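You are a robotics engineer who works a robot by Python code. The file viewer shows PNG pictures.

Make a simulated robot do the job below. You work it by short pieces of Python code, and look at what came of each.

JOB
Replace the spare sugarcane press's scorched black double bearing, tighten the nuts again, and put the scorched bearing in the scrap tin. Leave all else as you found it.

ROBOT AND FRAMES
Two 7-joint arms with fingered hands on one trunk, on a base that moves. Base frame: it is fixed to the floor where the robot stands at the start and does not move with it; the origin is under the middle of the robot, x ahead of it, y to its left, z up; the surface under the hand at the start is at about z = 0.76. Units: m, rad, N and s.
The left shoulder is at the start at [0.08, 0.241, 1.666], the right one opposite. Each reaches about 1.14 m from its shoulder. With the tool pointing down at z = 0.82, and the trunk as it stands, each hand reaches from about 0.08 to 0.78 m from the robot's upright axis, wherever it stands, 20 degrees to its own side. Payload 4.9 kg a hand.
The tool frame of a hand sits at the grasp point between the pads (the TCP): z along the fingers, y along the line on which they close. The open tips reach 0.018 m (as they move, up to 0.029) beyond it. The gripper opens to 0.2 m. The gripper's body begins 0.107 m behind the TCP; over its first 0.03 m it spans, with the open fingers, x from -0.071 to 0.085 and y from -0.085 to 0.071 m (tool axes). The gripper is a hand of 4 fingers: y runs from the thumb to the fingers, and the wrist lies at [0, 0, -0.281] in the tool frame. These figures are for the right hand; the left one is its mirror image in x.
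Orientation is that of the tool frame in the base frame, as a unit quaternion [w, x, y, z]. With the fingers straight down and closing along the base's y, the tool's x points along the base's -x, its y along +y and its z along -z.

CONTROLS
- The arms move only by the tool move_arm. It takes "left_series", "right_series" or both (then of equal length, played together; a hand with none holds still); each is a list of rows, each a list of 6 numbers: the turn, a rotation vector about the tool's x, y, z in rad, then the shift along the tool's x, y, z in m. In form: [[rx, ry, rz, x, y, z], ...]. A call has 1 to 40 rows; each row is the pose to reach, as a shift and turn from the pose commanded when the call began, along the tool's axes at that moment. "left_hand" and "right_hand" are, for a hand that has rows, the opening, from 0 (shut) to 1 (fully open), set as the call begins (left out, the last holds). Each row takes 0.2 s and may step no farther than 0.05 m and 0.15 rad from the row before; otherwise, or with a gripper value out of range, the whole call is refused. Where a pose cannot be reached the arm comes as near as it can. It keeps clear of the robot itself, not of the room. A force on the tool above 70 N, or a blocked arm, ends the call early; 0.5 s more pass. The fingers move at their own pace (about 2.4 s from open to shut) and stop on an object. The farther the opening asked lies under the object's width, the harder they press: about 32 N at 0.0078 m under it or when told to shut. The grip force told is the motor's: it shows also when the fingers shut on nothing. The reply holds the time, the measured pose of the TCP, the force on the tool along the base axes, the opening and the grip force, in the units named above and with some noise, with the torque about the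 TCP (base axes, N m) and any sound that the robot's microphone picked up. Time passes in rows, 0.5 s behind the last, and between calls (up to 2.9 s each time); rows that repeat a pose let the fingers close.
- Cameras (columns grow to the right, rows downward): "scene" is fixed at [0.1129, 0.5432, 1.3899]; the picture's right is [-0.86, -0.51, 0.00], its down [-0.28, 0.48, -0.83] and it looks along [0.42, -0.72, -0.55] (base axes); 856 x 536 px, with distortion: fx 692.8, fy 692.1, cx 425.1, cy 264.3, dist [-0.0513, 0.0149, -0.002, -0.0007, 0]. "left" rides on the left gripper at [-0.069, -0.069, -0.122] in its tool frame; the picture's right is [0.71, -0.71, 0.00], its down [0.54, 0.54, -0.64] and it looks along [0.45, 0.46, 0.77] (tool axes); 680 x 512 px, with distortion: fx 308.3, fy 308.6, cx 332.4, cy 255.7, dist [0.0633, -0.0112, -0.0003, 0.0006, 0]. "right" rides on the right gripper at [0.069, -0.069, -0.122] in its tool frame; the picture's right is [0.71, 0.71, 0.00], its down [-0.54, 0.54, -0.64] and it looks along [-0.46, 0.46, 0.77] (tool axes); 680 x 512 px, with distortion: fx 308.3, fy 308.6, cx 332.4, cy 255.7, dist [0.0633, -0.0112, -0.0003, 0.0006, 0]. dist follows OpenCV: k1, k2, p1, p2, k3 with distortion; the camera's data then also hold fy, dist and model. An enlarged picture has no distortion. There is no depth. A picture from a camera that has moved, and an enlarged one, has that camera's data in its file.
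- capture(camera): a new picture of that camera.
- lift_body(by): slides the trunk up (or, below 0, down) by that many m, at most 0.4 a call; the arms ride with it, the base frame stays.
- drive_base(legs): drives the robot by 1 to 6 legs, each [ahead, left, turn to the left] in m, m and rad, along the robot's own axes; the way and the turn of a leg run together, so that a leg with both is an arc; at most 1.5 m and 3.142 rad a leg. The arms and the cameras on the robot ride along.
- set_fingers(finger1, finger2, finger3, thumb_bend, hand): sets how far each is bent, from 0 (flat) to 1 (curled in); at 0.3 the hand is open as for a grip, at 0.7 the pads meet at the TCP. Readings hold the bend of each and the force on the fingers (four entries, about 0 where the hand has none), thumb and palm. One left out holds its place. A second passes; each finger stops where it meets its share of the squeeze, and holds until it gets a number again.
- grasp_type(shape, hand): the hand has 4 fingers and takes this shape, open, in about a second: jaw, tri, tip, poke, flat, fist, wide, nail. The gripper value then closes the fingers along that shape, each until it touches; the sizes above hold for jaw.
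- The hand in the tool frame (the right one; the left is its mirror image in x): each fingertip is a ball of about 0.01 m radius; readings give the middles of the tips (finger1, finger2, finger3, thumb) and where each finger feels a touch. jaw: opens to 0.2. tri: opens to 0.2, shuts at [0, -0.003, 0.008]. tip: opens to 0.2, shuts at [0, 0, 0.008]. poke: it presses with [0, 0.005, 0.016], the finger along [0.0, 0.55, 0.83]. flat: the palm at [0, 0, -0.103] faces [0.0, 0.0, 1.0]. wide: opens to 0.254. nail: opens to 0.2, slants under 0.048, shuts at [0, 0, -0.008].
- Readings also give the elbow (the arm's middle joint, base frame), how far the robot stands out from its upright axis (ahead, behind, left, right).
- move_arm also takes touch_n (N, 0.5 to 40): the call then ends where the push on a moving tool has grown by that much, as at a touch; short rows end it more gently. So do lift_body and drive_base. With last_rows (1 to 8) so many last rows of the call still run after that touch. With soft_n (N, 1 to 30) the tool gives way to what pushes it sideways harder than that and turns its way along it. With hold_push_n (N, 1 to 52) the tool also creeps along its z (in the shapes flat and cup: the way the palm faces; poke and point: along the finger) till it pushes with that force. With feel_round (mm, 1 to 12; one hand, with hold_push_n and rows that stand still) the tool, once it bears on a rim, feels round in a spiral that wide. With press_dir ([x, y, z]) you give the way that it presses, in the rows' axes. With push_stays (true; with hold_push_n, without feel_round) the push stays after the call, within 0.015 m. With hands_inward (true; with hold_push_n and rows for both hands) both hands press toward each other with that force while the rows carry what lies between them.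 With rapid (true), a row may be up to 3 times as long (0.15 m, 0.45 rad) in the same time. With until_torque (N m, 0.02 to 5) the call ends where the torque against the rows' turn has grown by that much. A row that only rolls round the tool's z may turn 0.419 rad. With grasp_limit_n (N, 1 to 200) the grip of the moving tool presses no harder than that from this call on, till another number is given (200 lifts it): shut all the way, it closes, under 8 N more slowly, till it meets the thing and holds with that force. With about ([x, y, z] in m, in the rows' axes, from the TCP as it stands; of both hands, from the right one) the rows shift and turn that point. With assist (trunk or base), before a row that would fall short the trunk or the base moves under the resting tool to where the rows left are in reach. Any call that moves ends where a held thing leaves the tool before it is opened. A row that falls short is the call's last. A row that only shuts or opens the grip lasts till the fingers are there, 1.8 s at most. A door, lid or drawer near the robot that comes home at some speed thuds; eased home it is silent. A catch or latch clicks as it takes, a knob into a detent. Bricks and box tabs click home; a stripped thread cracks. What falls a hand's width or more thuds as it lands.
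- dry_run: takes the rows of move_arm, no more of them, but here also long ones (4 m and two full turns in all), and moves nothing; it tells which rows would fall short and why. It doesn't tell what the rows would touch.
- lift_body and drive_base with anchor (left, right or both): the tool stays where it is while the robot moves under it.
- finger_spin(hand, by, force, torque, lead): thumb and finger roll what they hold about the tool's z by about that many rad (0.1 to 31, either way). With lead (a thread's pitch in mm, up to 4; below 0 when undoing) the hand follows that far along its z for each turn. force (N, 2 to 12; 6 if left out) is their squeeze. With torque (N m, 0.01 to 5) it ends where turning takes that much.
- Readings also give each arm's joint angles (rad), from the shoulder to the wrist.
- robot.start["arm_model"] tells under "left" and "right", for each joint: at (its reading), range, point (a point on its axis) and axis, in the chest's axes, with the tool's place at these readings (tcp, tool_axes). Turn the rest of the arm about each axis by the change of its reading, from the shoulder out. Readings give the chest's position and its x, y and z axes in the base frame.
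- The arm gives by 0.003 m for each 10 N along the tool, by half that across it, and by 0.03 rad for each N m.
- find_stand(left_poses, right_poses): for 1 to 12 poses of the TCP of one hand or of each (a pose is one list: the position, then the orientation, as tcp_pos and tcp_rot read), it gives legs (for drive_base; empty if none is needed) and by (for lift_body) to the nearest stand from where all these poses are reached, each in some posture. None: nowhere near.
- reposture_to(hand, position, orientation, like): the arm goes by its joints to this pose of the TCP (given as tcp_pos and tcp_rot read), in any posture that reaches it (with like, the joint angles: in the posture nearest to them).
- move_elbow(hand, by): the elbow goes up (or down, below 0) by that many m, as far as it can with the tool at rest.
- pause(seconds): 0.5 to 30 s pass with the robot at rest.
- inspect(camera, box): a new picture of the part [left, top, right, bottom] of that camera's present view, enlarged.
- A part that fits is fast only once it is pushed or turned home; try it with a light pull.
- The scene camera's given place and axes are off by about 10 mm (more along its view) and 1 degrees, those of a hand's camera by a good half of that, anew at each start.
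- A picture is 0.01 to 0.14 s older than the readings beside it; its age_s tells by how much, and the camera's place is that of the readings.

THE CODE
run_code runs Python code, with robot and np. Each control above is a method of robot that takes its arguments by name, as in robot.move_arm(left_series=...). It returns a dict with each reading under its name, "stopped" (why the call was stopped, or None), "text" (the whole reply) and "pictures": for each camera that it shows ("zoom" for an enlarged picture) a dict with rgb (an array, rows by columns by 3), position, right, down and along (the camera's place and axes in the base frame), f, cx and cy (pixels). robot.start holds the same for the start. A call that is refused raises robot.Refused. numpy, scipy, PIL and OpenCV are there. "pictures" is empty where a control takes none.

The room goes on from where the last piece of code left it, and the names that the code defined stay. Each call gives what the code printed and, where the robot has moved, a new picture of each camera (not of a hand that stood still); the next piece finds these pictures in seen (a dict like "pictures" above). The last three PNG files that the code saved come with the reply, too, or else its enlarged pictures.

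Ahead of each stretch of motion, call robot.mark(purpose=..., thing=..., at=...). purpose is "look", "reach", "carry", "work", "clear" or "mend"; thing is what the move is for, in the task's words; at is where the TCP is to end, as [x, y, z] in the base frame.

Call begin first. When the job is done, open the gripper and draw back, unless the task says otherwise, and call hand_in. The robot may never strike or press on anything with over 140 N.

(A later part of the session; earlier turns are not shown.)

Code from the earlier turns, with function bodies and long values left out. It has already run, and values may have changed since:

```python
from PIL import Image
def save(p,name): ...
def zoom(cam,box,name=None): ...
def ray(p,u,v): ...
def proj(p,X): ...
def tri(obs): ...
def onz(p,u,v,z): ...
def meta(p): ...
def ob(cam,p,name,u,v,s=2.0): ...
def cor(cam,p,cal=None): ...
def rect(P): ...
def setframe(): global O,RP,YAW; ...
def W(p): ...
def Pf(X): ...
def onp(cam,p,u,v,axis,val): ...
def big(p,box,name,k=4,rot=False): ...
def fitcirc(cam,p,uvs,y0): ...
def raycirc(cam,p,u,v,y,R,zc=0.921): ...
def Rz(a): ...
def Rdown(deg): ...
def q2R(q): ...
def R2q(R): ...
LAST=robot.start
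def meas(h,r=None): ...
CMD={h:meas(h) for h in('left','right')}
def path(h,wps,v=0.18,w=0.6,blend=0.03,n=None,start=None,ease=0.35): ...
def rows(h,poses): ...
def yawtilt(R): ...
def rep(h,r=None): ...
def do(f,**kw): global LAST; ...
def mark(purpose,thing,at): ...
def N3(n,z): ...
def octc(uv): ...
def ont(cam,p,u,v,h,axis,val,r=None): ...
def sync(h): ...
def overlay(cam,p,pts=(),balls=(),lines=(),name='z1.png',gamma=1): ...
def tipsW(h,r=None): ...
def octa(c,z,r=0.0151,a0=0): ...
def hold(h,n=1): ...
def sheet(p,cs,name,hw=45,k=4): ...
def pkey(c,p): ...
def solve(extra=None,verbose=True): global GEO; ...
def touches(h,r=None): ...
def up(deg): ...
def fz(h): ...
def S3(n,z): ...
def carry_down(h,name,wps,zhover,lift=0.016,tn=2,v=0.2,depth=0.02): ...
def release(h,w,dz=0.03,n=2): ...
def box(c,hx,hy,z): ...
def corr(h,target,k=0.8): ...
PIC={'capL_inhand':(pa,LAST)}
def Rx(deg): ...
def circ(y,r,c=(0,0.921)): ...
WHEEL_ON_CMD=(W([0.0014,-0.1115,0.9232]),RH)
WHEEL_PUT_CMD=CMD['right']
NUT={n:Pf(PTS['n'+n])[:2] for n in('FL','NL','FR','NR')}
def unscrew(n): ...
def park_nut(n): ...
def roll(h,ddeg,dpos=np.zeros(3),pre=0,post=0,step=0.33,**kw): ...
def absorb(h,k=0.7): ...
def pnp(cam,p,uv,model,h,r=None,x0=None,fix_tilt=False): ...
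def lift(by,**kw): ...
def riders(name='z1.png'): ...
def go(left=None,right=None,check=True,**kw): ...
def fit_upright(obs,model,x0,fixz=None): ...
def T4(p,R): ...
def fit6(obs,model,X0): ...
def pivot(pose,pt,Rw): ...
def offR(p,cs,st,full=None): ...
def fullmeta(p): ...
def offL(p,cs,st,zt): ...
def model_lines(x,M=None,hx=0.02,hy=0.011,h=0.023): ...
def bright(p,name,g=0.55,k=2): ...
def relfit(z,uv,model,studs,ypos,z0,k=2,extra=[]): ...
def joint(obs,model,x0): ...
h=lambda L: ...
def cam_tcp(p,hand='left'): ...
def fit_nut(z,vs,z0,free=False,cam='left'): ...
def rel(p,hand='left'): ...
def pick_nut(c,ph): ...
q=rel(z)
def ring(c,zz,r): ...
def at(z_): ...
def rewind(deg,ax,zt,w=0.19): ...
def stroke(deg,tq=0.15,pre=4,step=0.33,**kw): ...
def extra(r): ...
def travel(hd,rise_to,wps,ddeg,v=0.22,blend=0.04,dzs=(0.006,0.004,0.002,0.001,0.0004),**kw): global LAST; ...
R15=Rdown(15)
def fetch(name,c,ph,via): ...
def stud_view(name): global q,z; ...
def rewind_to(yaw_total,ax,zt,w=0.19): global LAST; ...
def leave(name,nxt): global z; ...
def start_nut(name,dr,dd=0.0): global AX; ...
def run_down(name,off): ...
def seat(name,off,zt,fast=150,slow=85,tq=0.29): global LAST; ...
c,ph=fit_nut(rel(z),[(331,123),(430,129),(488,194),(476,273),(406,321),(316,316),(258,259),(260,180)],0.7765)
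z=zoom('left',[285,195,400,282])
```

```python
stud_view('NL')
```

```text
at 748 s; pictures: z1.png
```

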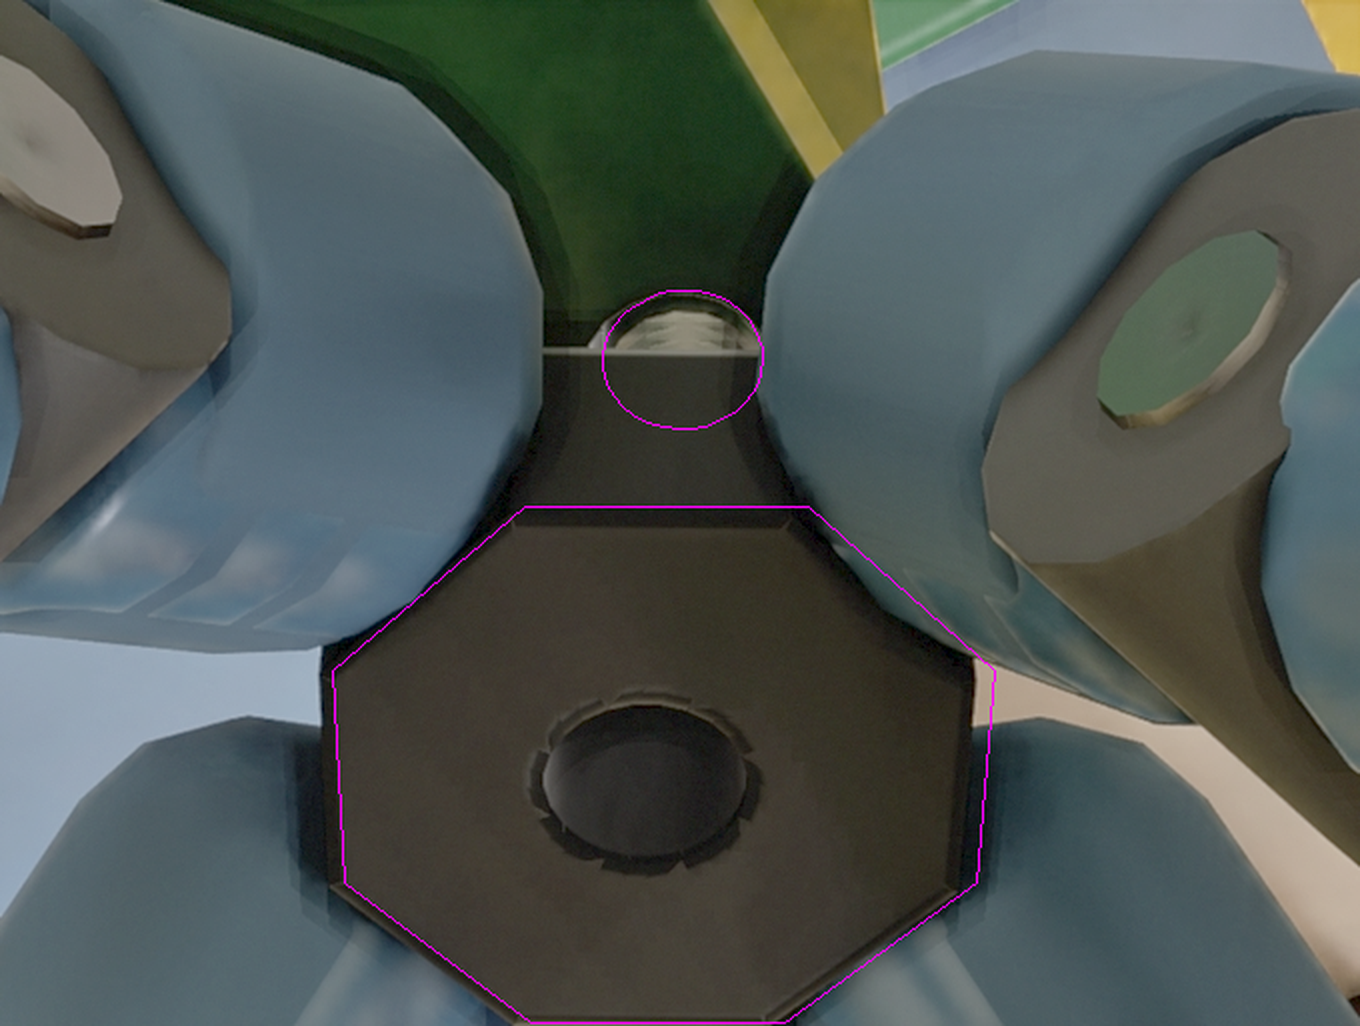

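```python
mark('mend','nut',N3('NL',1.0))
rt=np.array(q['right']); rt[2]=0; rt/=np.linalg.norm(rt); fw=np.array(q['along']); fw[2]=0; fw/=np.linalg.norm(fw)
AX=CMD['left'][0]+0.0017*rt+0.0004*fw
r=go(left=[(at(1.0122),R15),(at(1.0122),R15)]+path('left',[(at(0.997),R15)],n=8,start=(at(1.0122),R15)),touch_n=3)
zt=meas('left')[0][2]
if zt<1.007:
    mark('work','nut',N3('NL',0.998))
    r=roll('left',-315,hold_push_n=3,until_torque=0.2); extra(r)
    z=zoom('left',[285,195,400,282]); bright(z,'z1.png',k=1,g=0.5)
else: stud_view('NL')
```

```text
left t 750.1 P [-0.0329  0.0786  0.9998] err mm [0. 0. 0.] yaw,tilt 14.92 [-0.09 -0.24] F [3.0, 0.0, -2.9] T [-0.03, -0.05, 0.04] w 0.0231 gf 11.5 ff [12.1, 10.9, 9.3, 0.0, 12.5, 0.0] stop stopped in row 8 (left hand): the force on the tool changed by as much as was asked; the commanded pose now lies on the row's line, as far along as the tool got
["left joints allow a turn about the tool's z of: [6.283, -0.524]", "stopped in row 8 (left hand): the force on the tool changed by as much as was asked; the commanded pose now lies on the row's line, as far along as the tool got"]
left t 755.1 P [-0.0326  0.0789  0.9983] err mm [0. 0. 0.] yaw,tilt 59.35 [-0.05  0.1 ] F [4.5, 0.2, 2.0] T [0.01, -0.07, 0.02] w 0.0243 gf 12.2 ff [13.2, 9.9, 9.9, 0.0, 13.4, 0.0] stop None
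   j7 -1.698 touch [[-0.0135, 0.0, 0.0081], [0.0002, 0.0129, 0.008], [0.0129, -0.0007, 0.008], [0.0001, -0.0151, 0.0083]]
["left joints allow a turn about the tool's z of: [1.222, -5.934]"]
at 755 s; pictures: scene, left, z1.png
```

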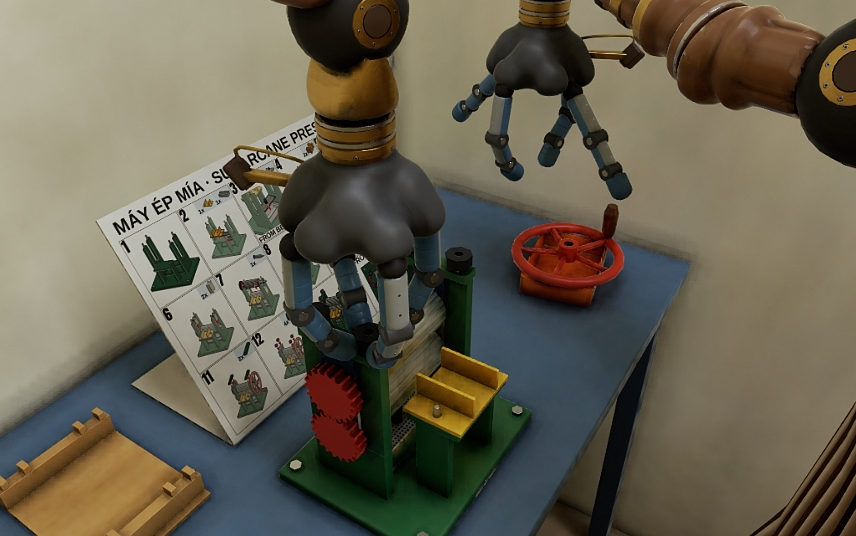

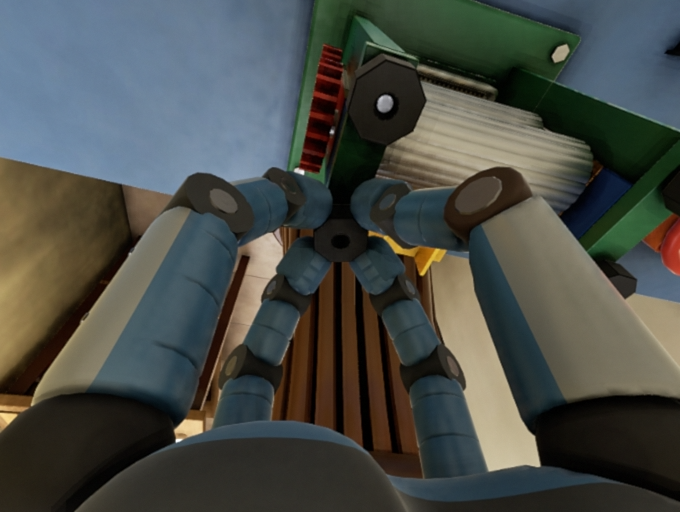

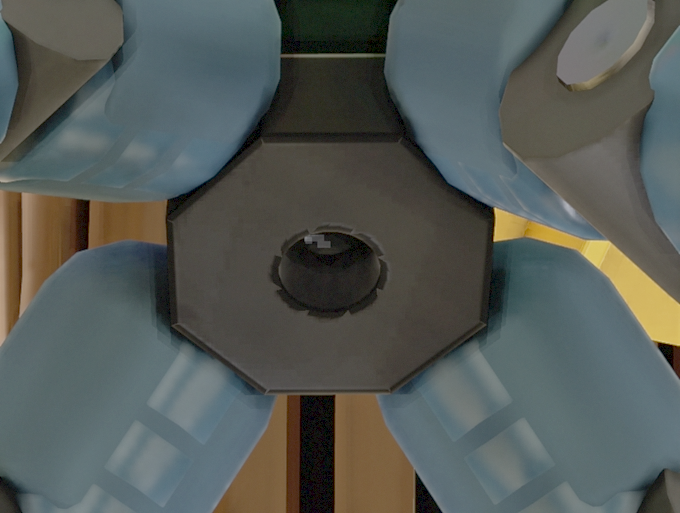

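```python
ok=run_down('NL',(0.0006,0.0))
z=zoom('left',[285,195,400,282]); bright(z,'z1.png',k=1,g=0.5); print(LAST['left_elbow'])
```

```text
left t 761.5 P [-0.0328  0.077   0.9986] err mm [-1.5 -1.5 -1.9] yaw,tilt 15.15 [-0.13  0.1 ] F [1.0, -0.9, -0.4] T [-0.02, -0.02, 0.02] w 0.0377 gf 0.1 ff [0.1, 0.0, 0.0, 0.0, 0.0, 0.1] stop None
   j7 2.51 touch None
left t 766.8 P [-0.0322  0.0783  0.9989] err mm [-0.8 -0.2 -0.3] yaw,tilt 59.61 [-0. -0.] F [2.0, 0.6, 2.6] T [0.0, -0.04, -0.02] w 0.0221 gf 12.1 ff [12.3, 12.0, 10.5, 0.0, 13.6, 0.0] stop None
   j7 -1.801 touch [[-0.0139, -0.0007, 0.0077], [-0.0002, 0.0141, 0.0084], [0.0133, -0.0003, 0.0063], [0.0001, -0.013, 0.0073]]
left t 771.8 P [-0.0327  0.078   0.9997] err mm [-1.3 -0.5 -0.1] yaw,tilt 14.92 [0.33 0.15] F [-1.2, 0.8, -0.3] T [0.01, 0.02, 0.0] w 0.0391 gf 0.0 ff [0.1, 0.0, 0.0, 0.1, 0.0, 0.0] stop None
   j7 2.494 touch None
left t 777.3 P [-0.0322  0.0774  0.998 ] err mm [-0.9 -1.1 -0.5] yaw,tilt 59.76 [ 0.16 -0.05] F [0.7, -0.8, -0.3] T [0.0, -0.02, 0.02] w 0.0223 gf 12.5 ff [11.3, 12.3, 9.8, 0.0, 12.8, 0.0] stop None
   j7 -1.817 touch [[-0.0148, -0.0006, 0.0078], [0.0003, 0.0138, 0.008], [0.0125, -0.0004, 0.0074], [0.0008, -0.0138, 0.0075]]
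[0.4678, 0.4644, 1.5583]
at 777 s; pictures: scene, z1.png
```

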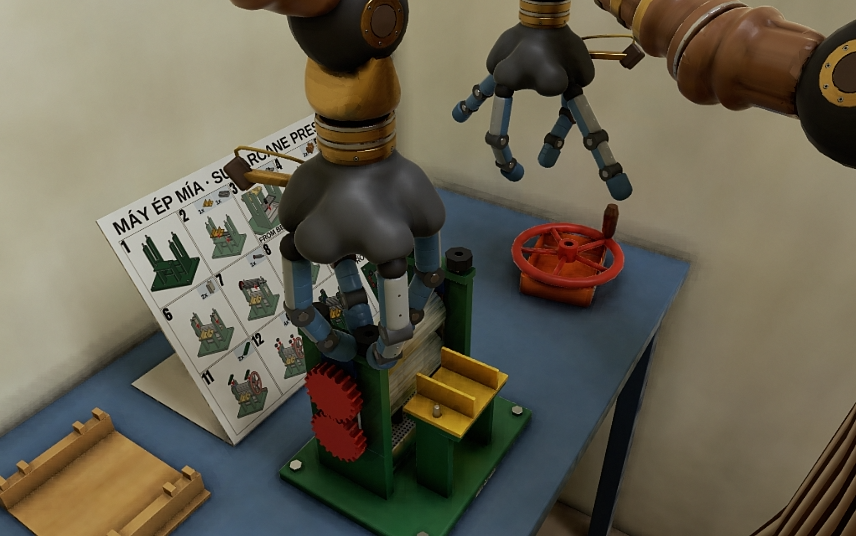

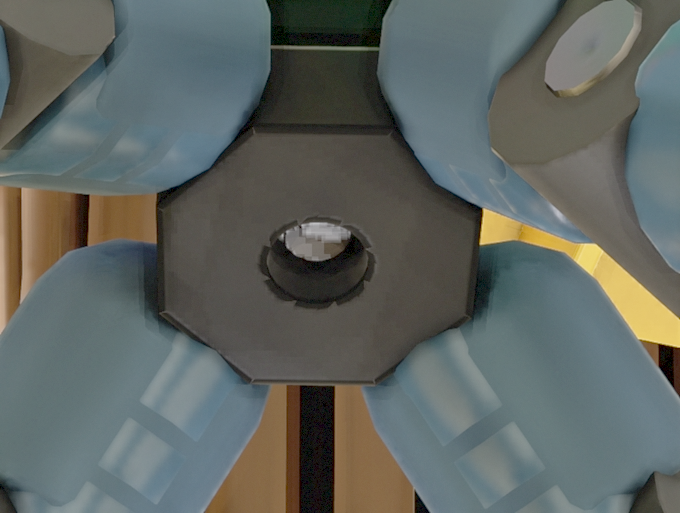

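```python
r=seat('NL',(0.0008,0.0),0.9990)
z=zoom('left',[285,195,400,282]); bright(z,'z1.png',k=1,g=0.5)
```

```text
left t 782.3 P [-0.032   0.0781  0.9989] err mm [-0.8 -0.4 -0.1] yaw,tilt 14.81 [0.34 0.04] F [-0.7, 0.6, -0.1] T [-0.05, -0.02, 0.0] w 0.0367 gf 0.0 ff [0.0, 0.0, 0.0, 0.0, 0.0, 0.0] stop None
   j7 2.501 touch None
left t 791.0 P [-0.0314  0.078   0.9975] err mm [0. 0. 0.] yaw,tilt 170.81 [0.02 0.23] F [2.3, 0.8, -0.7] T [0.0, -0.04, 0.29] w 0.0222 gf 11.6 ff [10.6, 11.9, 10.8, 0.0, 13.5, 0.1] stop stopped in row 32 (left hand): the torque grew by the amount asked; the commanded pose is now the measured one
["left joints allow a turn about the tool's z of: [3.142, -4.014]", 'stopped in row 32 (left hand): the torque grew by the amount asked; the commanded pose is now the measured one']
turned 204.2 [[-0.0144, 0.0003, 0.0083], [-0.0002, 0.0143, 0.0076], [0.0134, -0.0004, 0.0085], [0.0003, -0.0139, 0.0081]]
at 791 s; pictures: scene, left, z1.png
```

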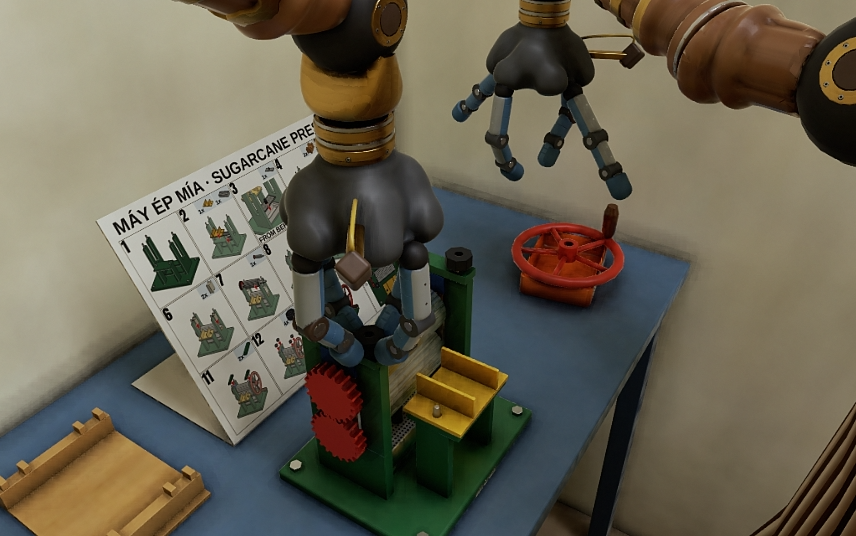

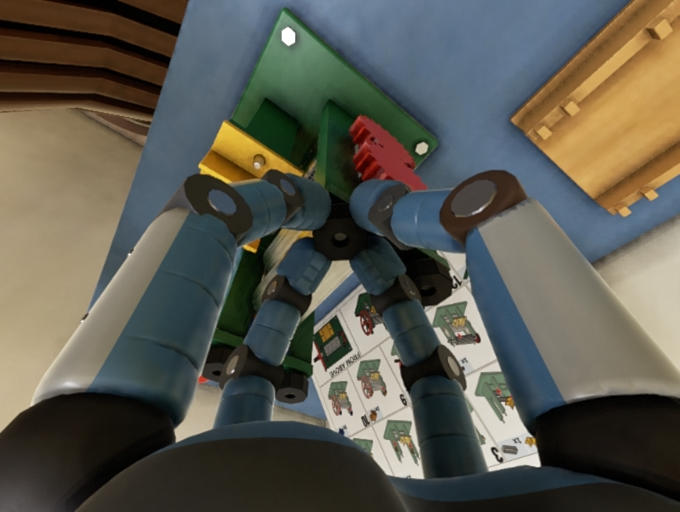

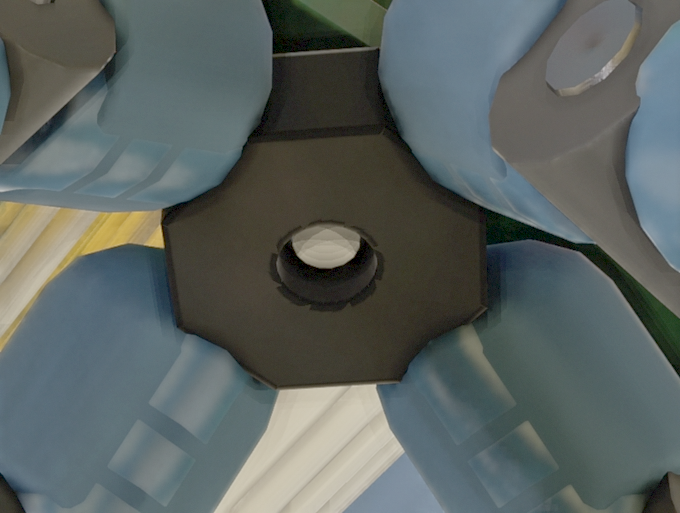

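```python
mark('clear','nut',W([-0.03,0.27,1.07]))
p0,Rs=CMD['left']
r=go(left=[(p0,Rs),(p0+[0,0,0.001],Rs)],left_hand=0.19)
r=go(left=path('left',[(N3('NL',1.05),None),(W([-0.02,0.28,1.07]),Rdown(171+70))],v=0.2,blend=0.03))
s=zoom('scene',[280,215,500,390]); bright(s,'z1.png',k=1,g=0.6)
s2=zoom('scene',[495,190,645,315]); bright(s2,'z2.png',k=1,g=0.8)
print(LAST['left_elbow'],LAST['right_elbow'],LAST['right_joint angles'])
print(Pf(WHEEL_PUT_CMD[0]),yawtilt(WHEEL_PUT_CMD[1]),Pf(WHEEL_ON_CMD[0]))
print({k:type(PIC[k]) for k in('wheel_on','shaft','wheel_put','wheel_rel')})
```

```text
left t 792.5 P [-0.0325  0.0785  0.999 ] err mm [-1.1  0.5  0.5] yaw,tilt 170.57 [0.25 0.2 ] F [-0.6, -1.0, -1.2] T [0.0, 0.0, -0.03] w 0.0389 gf 0.1 ff [0.0, 0.0, 0.0, 0.1, 0.0, 0.1] stop None
["left joints allow a turn about the tool's z of: [3.142, -4.014]"]
left t 795.9 P [-0.0209  0.279   1.0712] err mm [-0.9 -0.9  1.2] yaw,tilt -119.37 [-0.1  -0.06] F [-0.7, 0.4, -0.1] T [0.03, -0.02, -0.02] w 0.0386 gf 0.1 ff [0.0, 0.0, 0.0, 0.0, 0.0, 0.1] stop None
["left joints allow a turn about the tool's z of: [3.84, -3.142]"]
[0.208, 0.6652, 1.5417] [0.0679, -0.0144, 1.229] [1.37, -0.579, -0.948, 2.182, -0.471, -1.784, -1.805]
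[-0.0256 -0.4253  0.8018] (-79.02, array([-0., -0.])) [ 0.0014 -0.1115  0.9232]
{'wheel_on': <class 'dict'>, 'shaft': <class 'dict'>, 'wheel_put': <class 'dict'>, 'wheel_rel': <class 'dict'>}
at 796 s; pictures: scene, left, z1.png, z2.png
```

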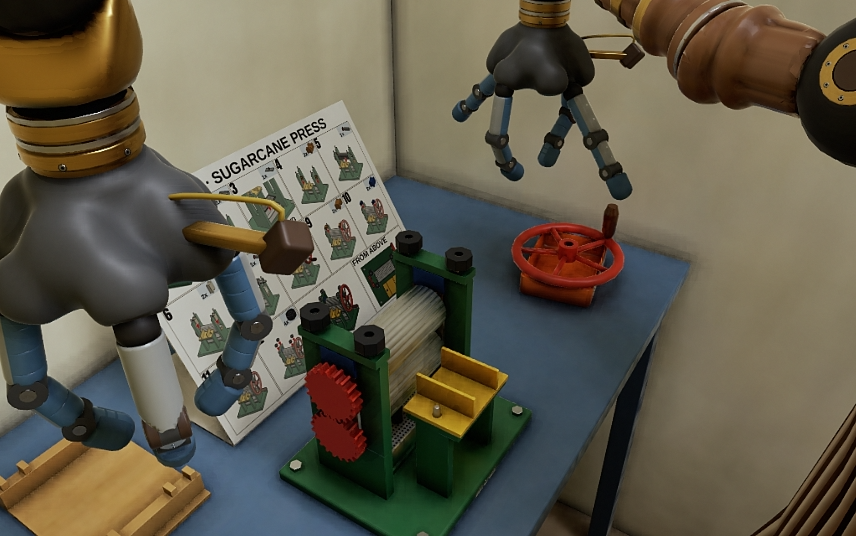

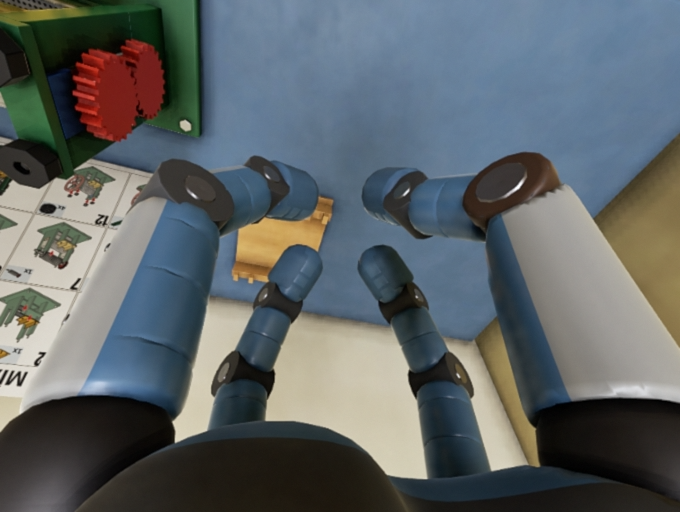

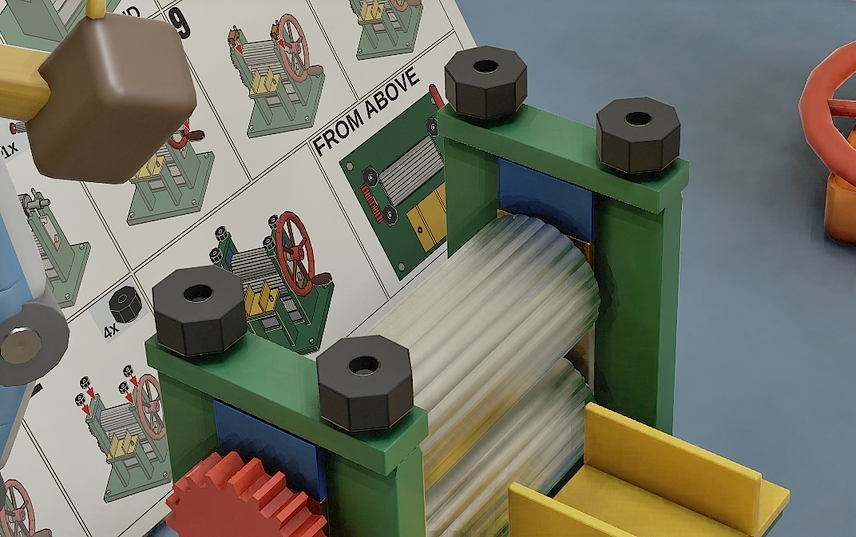

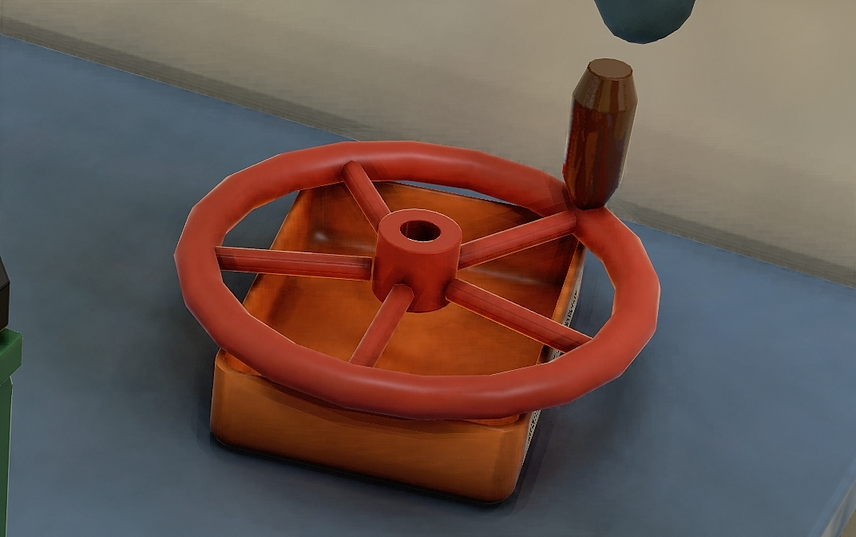

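```python
for n,uv in dict(FL=(198,293),NL=(365,365),FR=(486,67),NR=(638,119)).items(): print(n,np.round(onp('scene',s,*uv,1,NUT[n][1]),4))
Image.fromarray(np.hstack([PIC[k]['rgb'] for k in('wheel_on','shaft')])).save('z1.png')
Image.fromarray(np.hstack([PIC[k]['rgb'] for k in('wheel_put','wheel_rel')])).save('z2.png')
for k in('wheel_on','shaft','wheel_put','wheel_rel'): print(k,PIC[k]['f'],PIC[k]['cx'],PIC[k]['cy'],Pf(np.array(PIC[k]['position'])))
RT=WHEEL_PUT_CMD[1]; PT=Pf(WHEEL_PUT_CMD[0])
ps=path('right',[(W([PT[0],PT[1],0.93]),RT),(W([PT[0],PT[1],0.801]),RT)],v=0.15)
print(robot.dry_run(right_series=rows('right',ps))['text'])
print(onp('scene',s2,420,230,2,0.8125),onp('scene',s2,610,68,2,0.865))
```

```text
FL [0.0321 0.0786 0.9933]
NL [-0.0323  0.0785  0.9936]
FR [ 0.0317 -0.0785  0.9934]
NR [-0.0319 -0.0786  0.9936]
wheel_on 993.9 379.5 274.6 [-0.0967 -0.2313  0.9235]
shaft 998.3 379.7 402.3 [-0.0968 -0.2718  0.9224]
wheel_put 308.3 332.4 255.7 [-0.1063 -0.3703  0.9229]
wheel_rel 308.3 332.4 255.7 [-0.1071 -0.3706  0.9219]
every row is in reach
right fingertips at the last pose, as now bent (base frame): [[0.367, -0.196, 0.813], [0.416, -0.337, 0.792], [0.412, -0.485, 0.815], [0.363, -0.345, 0.792]]
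[-0.023  -0.4366  0.8125] [-0.0653 -0.4964  0.865 ]
at 796 s; pictures: scene, z1.png, z2.png
```

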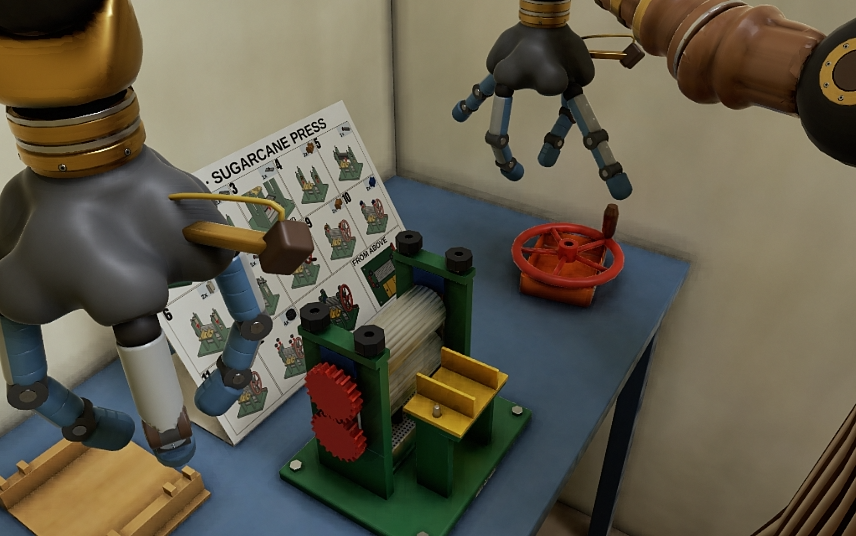

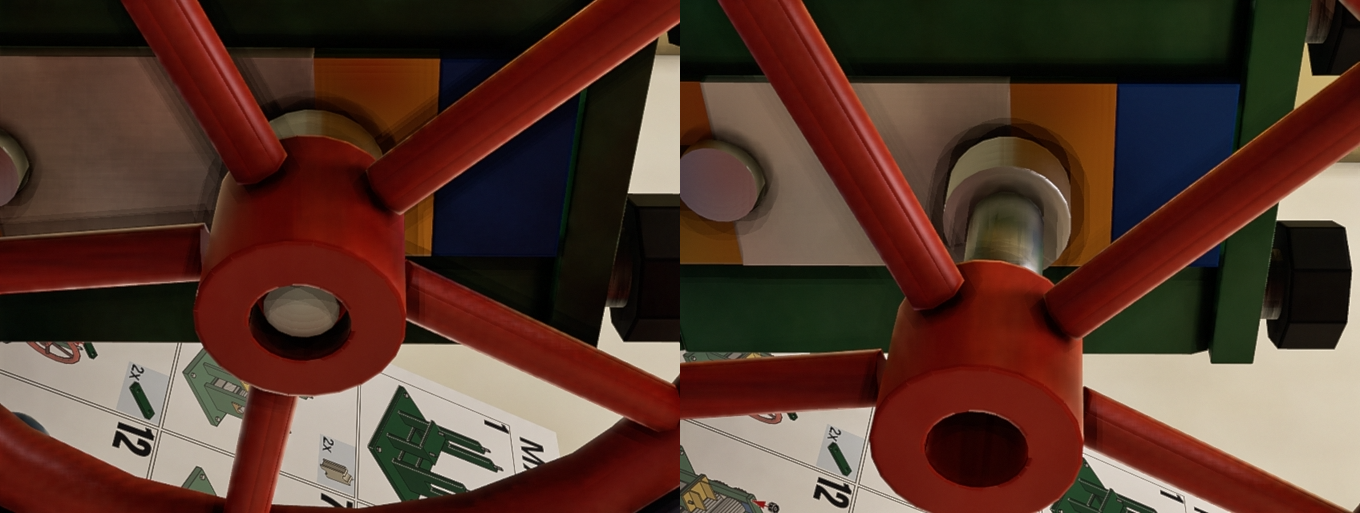

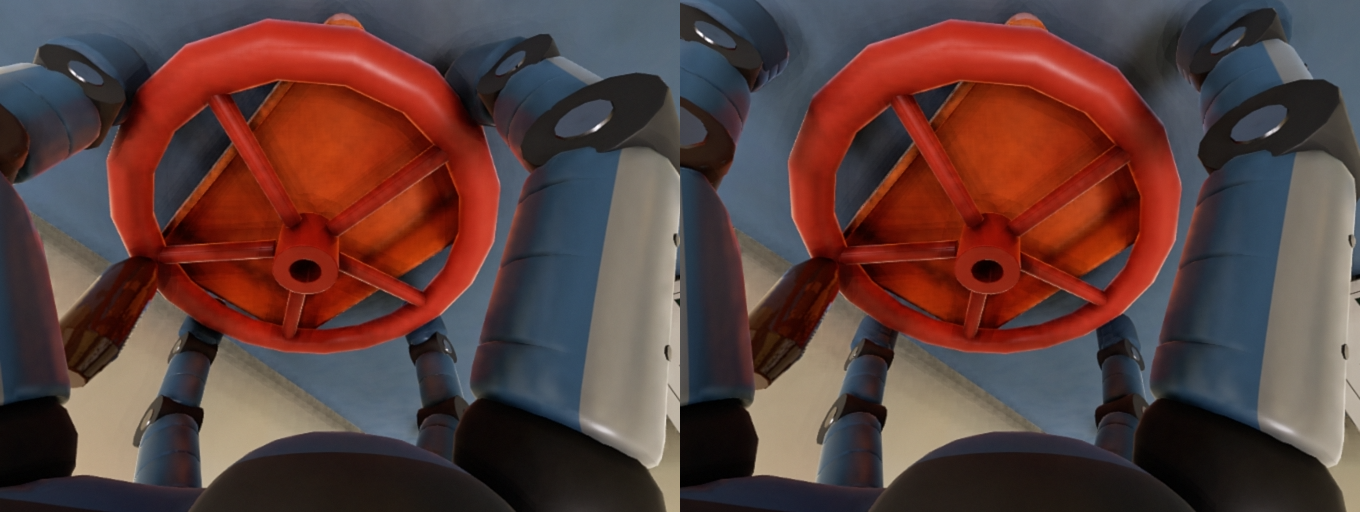

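```python
mark('reach','handwheel',WHEEL_PUT_CMD[0])
do('grasp_type',shape='jaw',hand='right')
ps=path('right',[(W([PT[0],PT[1],0.92]),RT),(W([PT[0],PT[1],0.83]),RT)],v=0.15)
r=go(right=ps); print(LAST['right_elbow'])
if not r['stopped']:
    r=go(right=path('right',[(WHEEL_PUT_CMD[0],RT)],v=0.04),touch_n=3)
p=robot.capture(camera='right')['pictures']['right']
Image.fromarray(np.hstack([PIC['wheel_rel']['rgb'],p['rgb']])).save('z1.png')
print(Pf(np.array(p['position'])))
```

```text
right t 801.3 P [-0.0205 -0.4261  0.8296] err mm [ 5.  -1.  -0.4] yaw,tilt -78.61 [-0.17  0.15] F [0.1, 0.1, 0.5] T [-0.02, -0.01, 0.02] w 0.1999 gf 0.0 ff [0.1, 0.1, 0.0, 0.0, 0.0, 0.0] stop None
["right joints allow a turn about the tool's z of: [4.189, -2.443]"]
[0.0961, -0.0578, 1.2054]
right t 803.5 P [-0.0225 -0.4267  0.8016] err mm [ 3.  -1.5 -0.2] yaw,tilt -78.61 [-0.17  0.15] F [-0.1, -0.5, 0.4] T [-0.02, -0.01, -0.03] w 0.1999 gf 0.0 ff [0.1, 0.0, 0.0, 0.0, 0.0, 0.0] stop None
["right joints allow a turn about the tool's z of: [4.189, -2.443]"]
[-0.1044 -0.3719  0.9236]
at 804 s; pictures: scene, right, z1.png
```

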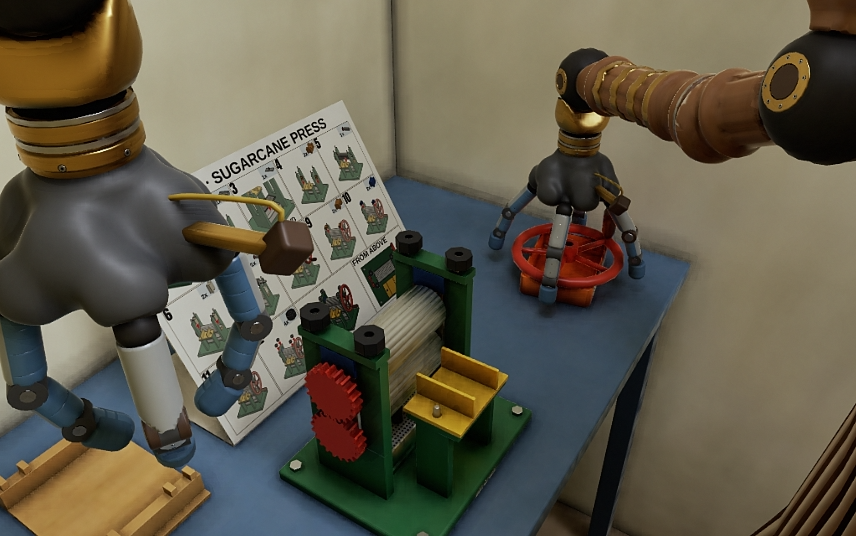

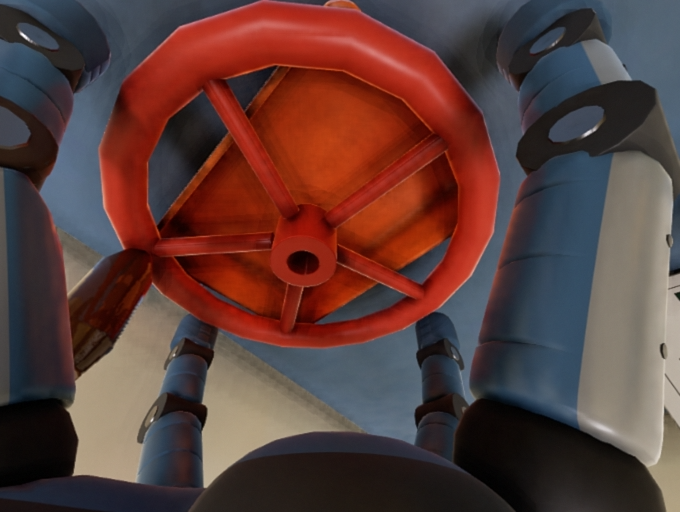

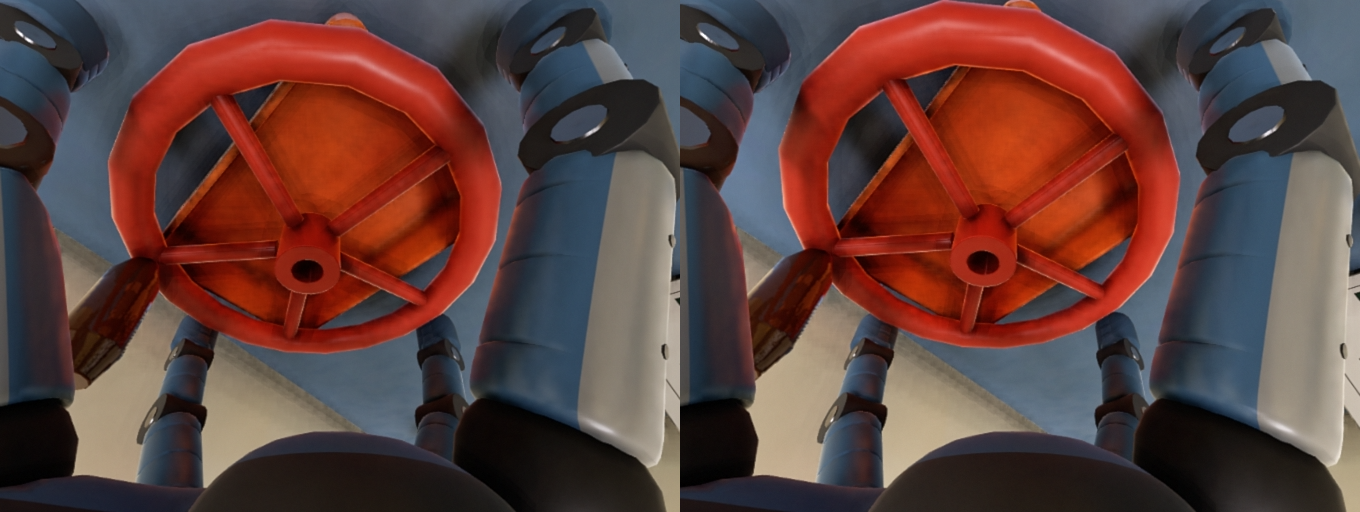

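```python
a0=onp('right',PIC['wheel_rel'],307,270,2,0.817); pp=dict(p); 
def tool_pt(pic,u,v,depth):
    """point in the tool frame on the plane z=depth, from a right-camera picture (by the nominal mount)"""
    q=dict(pic); R=np.stack([pic['right'],pic['down'],pic['along']],1)
    A=np.array([[0.7071,0.7071,0],[-0.5417,0.5417,-0.6428],[-0.4545,0.4545,0.766]]).T
    q['right'],q['down'],q['along']=A.T; q['position']=np.array([0.069,-0.069,-0.122])
    o,d=ray(cor('right',q),u,v); return o+d*(depth-o[2])/d[2]
h0=tool_pt(PIC['wheel_put'],305,269,-0.015); h1=tool_pt(p,302,262,-0.015); print(h0,h1, tool_pt(PIC['wheel_on'],300,321,-0.015))
dv=CMD['right'][1]@(h1-h0); print(dv@RP)
RH=Rx(90)@Rdown(-45); print(np.round(RH,3),np.round(WHEEL_ON_CMD[1],3))
def wheel_path():
    P=Pf(CMD['right'][0])
    return path('right',[(W([P[0],P[1],0.84]),RT),(W([P[0],P[1]+0.02,0.90]),RT),(W([-0.008,-0.28,0.94]),Rx(50)@Rdown(-58)),(W([0,-0.19,0.925]),RH),(W([0.0,-0.16,0.9232]),RH)],v=0.12,w=0.55)
ps=wheel_path(); print(len(ps)); print(robot.dry_run(right_series=rows('right',ps))['text'])
```

```text
[-0.0034  0.0013 -0.015 ] [-0.0012 -0.0025 -0.015 ] [-0.0031  0.0026 -0.015 ]
[-0.0042  0.0015  0.    ]
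[[-0.706  0.706  0.046]
 [ 0.032 -0.032  0.999]
 [ 0.707  0.707 -0.   ]] [[-0.706  0.706  0.046]
 [ 0.032 -0.032  0.999]
 [ 0.707  0.707 -0.   ]]
25
every row is in reach
right fingertips at the last pose, as now bent (base frame): [[0.347, -0.065, 1.0], [0.501, -0.071, 1.0], [0.503, -0.071, 0.845], [0.347, -0.065, 0.844]]
at 804 s; pictures: scene
```

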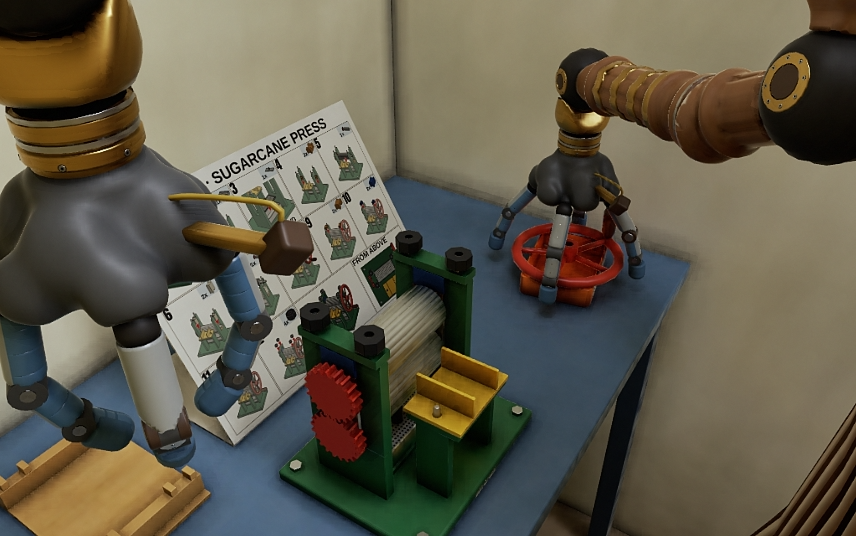

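```python
tgt=CMD['right'][0]+np.r_[dv[:2],0]*0.8
r=go(right=path('right',[(tgt,RT)],n=3),right_hand=0.88); print(LAST['right_elbow'])
p=robot.capture(camera='right')['pictures']['right']
Image.fromarray(np.hstack([PIC['wheel_put']['rgb'],p['rgb']])).save('z1.png')
```

```text
right t 805.4 P [-0.0249 -0.4254  0.8011] err mm [ 3.9 -1.5 -0.7] yaw,tilt -78.61 [-0.01  0.16] F [0.6, 0.1, 0.2] T [-0.01, 0.1, 0.04] w 0.1705 gf 2.6 ff [1.7, 0.6, 1.9, 0.1, 2.0, 0.0] stop None
["right joints allow a turn about the tool's z of: [4.189, -2.443]"]
[0.0954, -0.0689, 1.2035]
at 805 s; pictures: scene, right, z1.png
```

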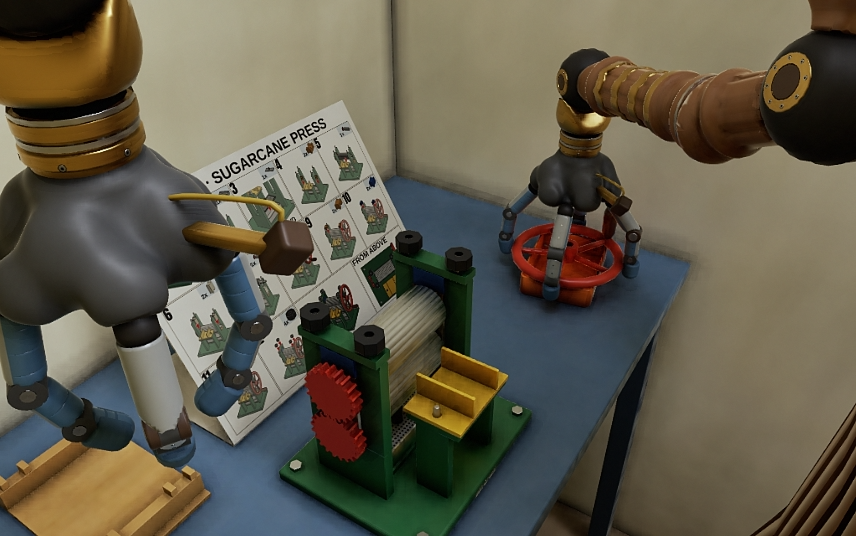

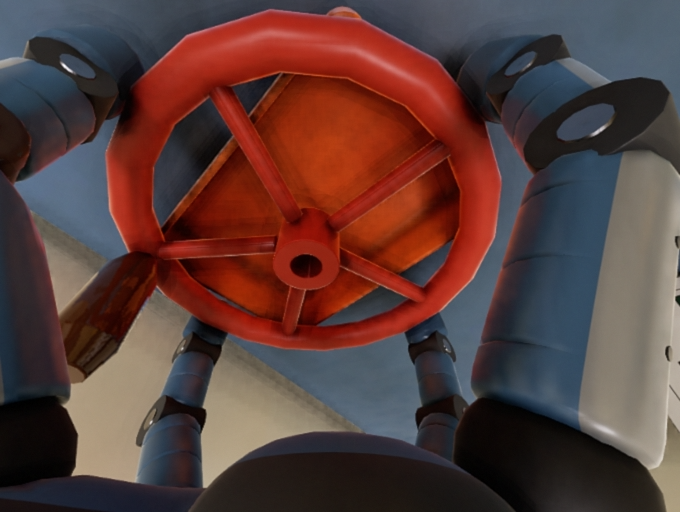

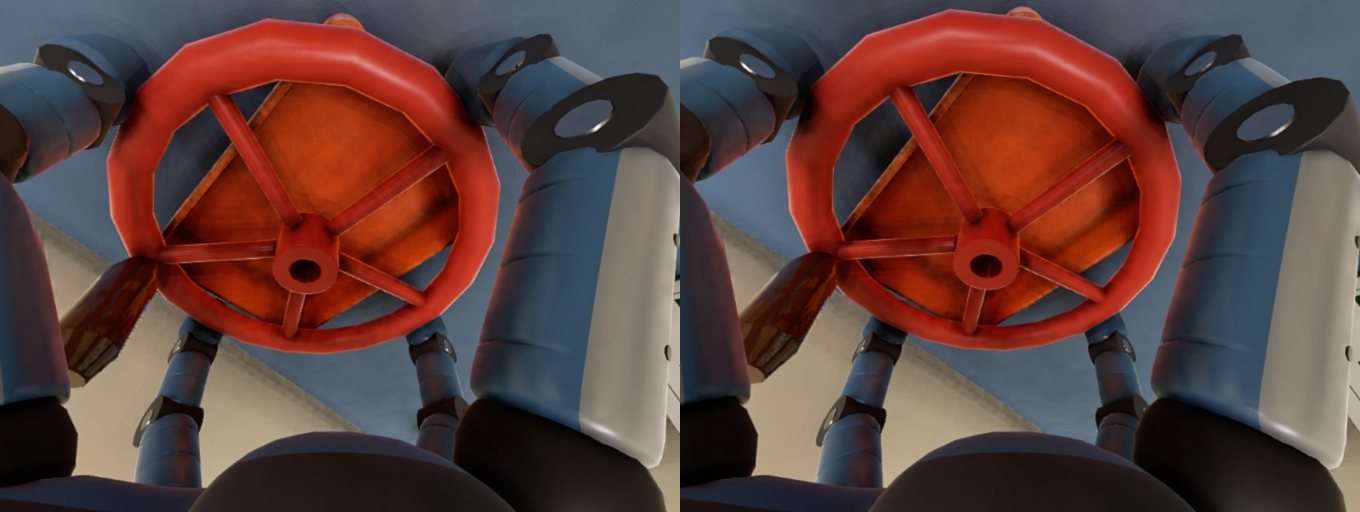

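```python
r=go(right=hold('right',3),right_hand=0.0,grasp_limit_n=25)
CMD['right']=meas('right')
mark('carry','handwheel',WHEEL_ON_CMD[0])
P=Pf(CMD['right'][0])
r=go(right=path('right',[(W([P[0],P[1],0.83]),RT)],v=0.05,ease=0.15))
p=robot.capture(camera='right')['pictures']['right']
Image.fromarray(np.hstack([PIC['wheel_put']['rgb'],p['rgb']])).save('z1.png')
print(LAST['right_fingertips'],LAST.get('right_touch'))
```

```text
right t 806.4 P [-0.0251 -0.4249  0.8008] err mm [ 3.8 -1.  -1. ] yaw,tilt -78.61 [-0.09  0.07] F [0.0, -0.3, 0.5] T [0.02, 0.01, 0.02] w 0.1663 gf 25.1 ff [22.4, 21.9, 23.2, 0.1, 25.4, 0.0] stop None
["right joints allow a turn about the tool's z of: [4.189, -2.443]"]
right t 807.7 P [-0.0255 -0.4257  0.8312] err mm [-0.5 -0.8  1.2] yaw,tilt -78.7 [-0.17  0.15] F [0.4, -0.3, -3.3] T [-0.02, -0.01, -0.05] w 0.1664 gf 25.0 ff [23.0, 21.0, 23.6, 0.0, 25.5, 0.0] stop None
["right joints allow a turn about the tool's z of: [4.189, -2.443]"]
[[0.0911, 0.0004, 0.009], [-0.0002, 0.0903, 0.0086], [-0.0917, 0.0001, 0.0092], [-0.0003, -0.0935, 0.0086]] [[0.0875, -0.0007, 0.0], [-0.0018, 0.0863, 0.0006], [-0.0867, -0.0001, 0.0002], [-0.0004, -0.0887, -0.0011]]
at 808 s; pictures: scene, right, z1.png
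```

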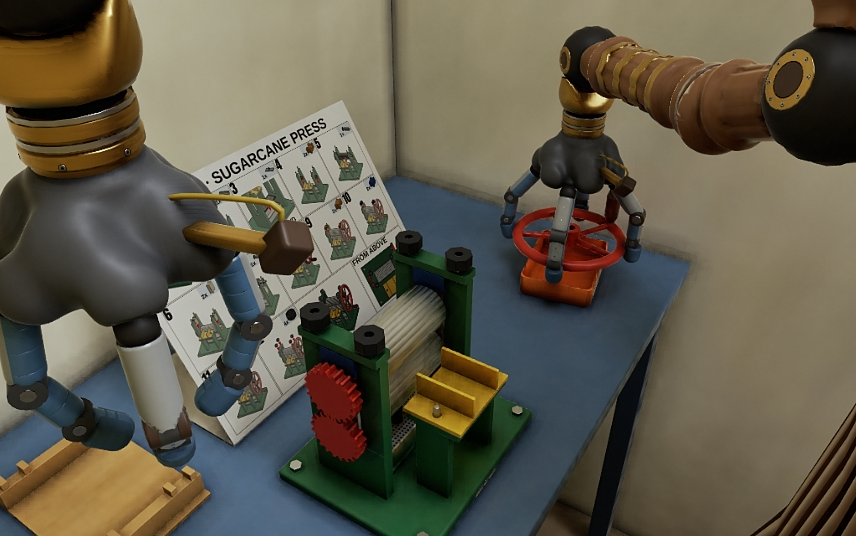

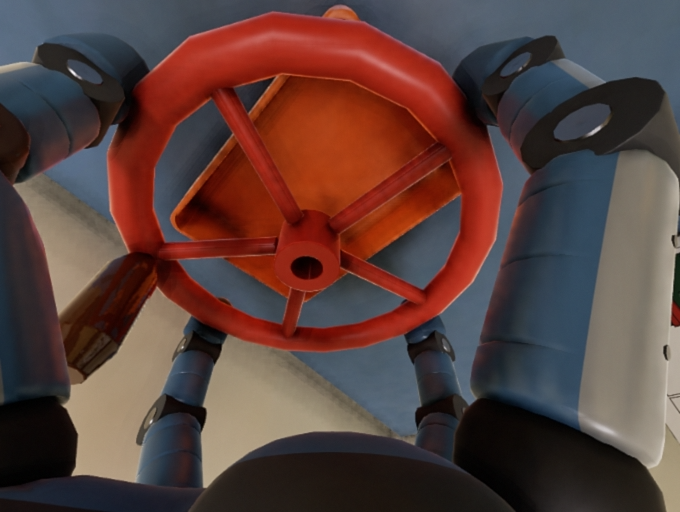

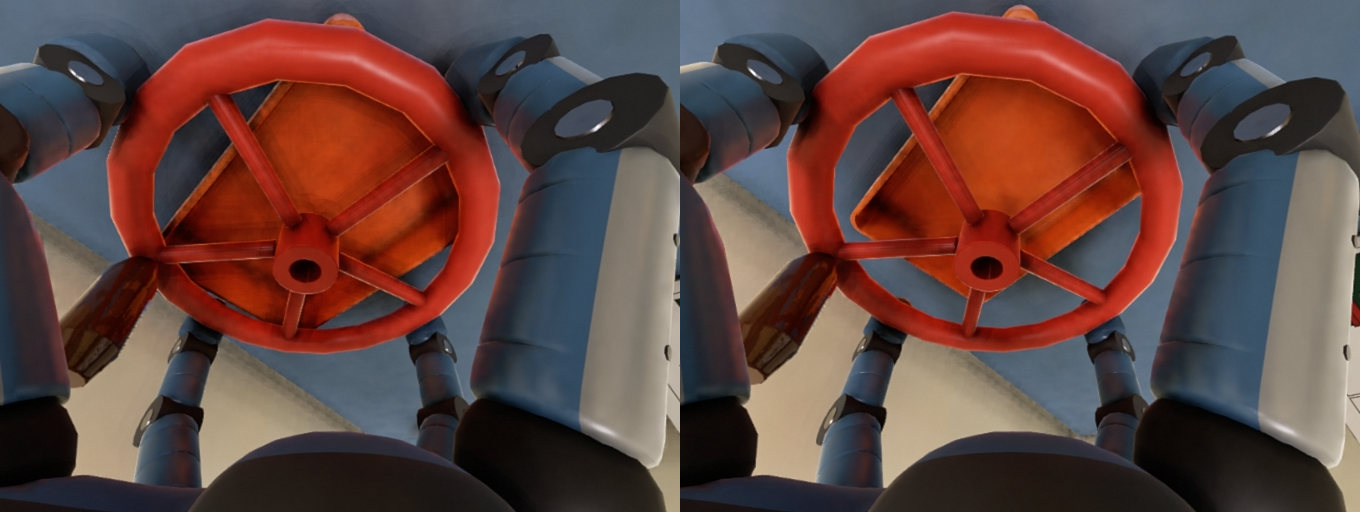

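```python
def hand_pts():
    pts=[]
    for a in np.radians([0,90,180,270]):
        u=np.array([np.cos(a),np.sin(a),0])
        for rr,zz in((0.092,0.009),(0.100,-0.015),(0.103,-0.035),(0.095,-0.06),(0.075,-0.085)): pts.append((rr*u+[0,0,zz],0.014))
    for a in np.radians(np.arange(0,360,15)): pts.append((np.array([0.078*np.cos(a),0.078*np.sin(a),0]),0.009))
    pts.append((np.array([0.069,-0.069,-0.122]),0.025))
    return pts
def boxdist(X,lo,hi): return np.linalg.norm(np.maximum(0,np.maximum(np.array(lo)-X,X-np.array(hi))))
def clear(ps,boxes):
    for nm,(lo,hi) in boxes.items():
        d=[min(boxdist(Pf(p+R@x),lo,hi)-rr for x,rr in hand_pts()) for p,R in ps]; print(nm,round(min(d),4),int(np.argmin(d)))
BOX=dict(bearing=((0.087,-0.249,0.758),(0.109,-0.209,0.816)),tin=((-0.085,-0.50,0.758),(0.035,-0.35,0.793)),press=((-0.048,-0.094,0.758),(0.048,0.1,0.995)),poster=((0.165,-0.32,0.758),(0.3,0.115,1.05)))
P=Pf(CMD['right'][0])
ps=path('right',[(W([P[0],P[1]+0.02,0.90]),RT),(W([-0.008,-0.28,0.945]),Rx(50)@Rdown(-58)),(W([0,-0.19,0.927]),RH),(W([0.0,-0.158,0.9232]),RH)],v=0.12,w=0.55)
clear(ps,BOX); print(len(ps),robot.dry_run(right_series=rows('right',ps))['text'])
print('wrist y',min((p+R@[0,0,-0.281])[1] for p,R in ps))
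```

```text
bearing 0.0247 20
tin 0.0204 0
press 0.0436 22
poster 0.072 12
23 every row is in reach
right fingertips at the last pose, as now bent (base frame): [[0.359, -0.062, 0.988], [0.487, -0.067, 0.987], [0.488, -0.068, 0.86], [0.357, -0.062, 0.857]]
wrist y -0.41545574928237927
at 808 s; pictures: scene
```

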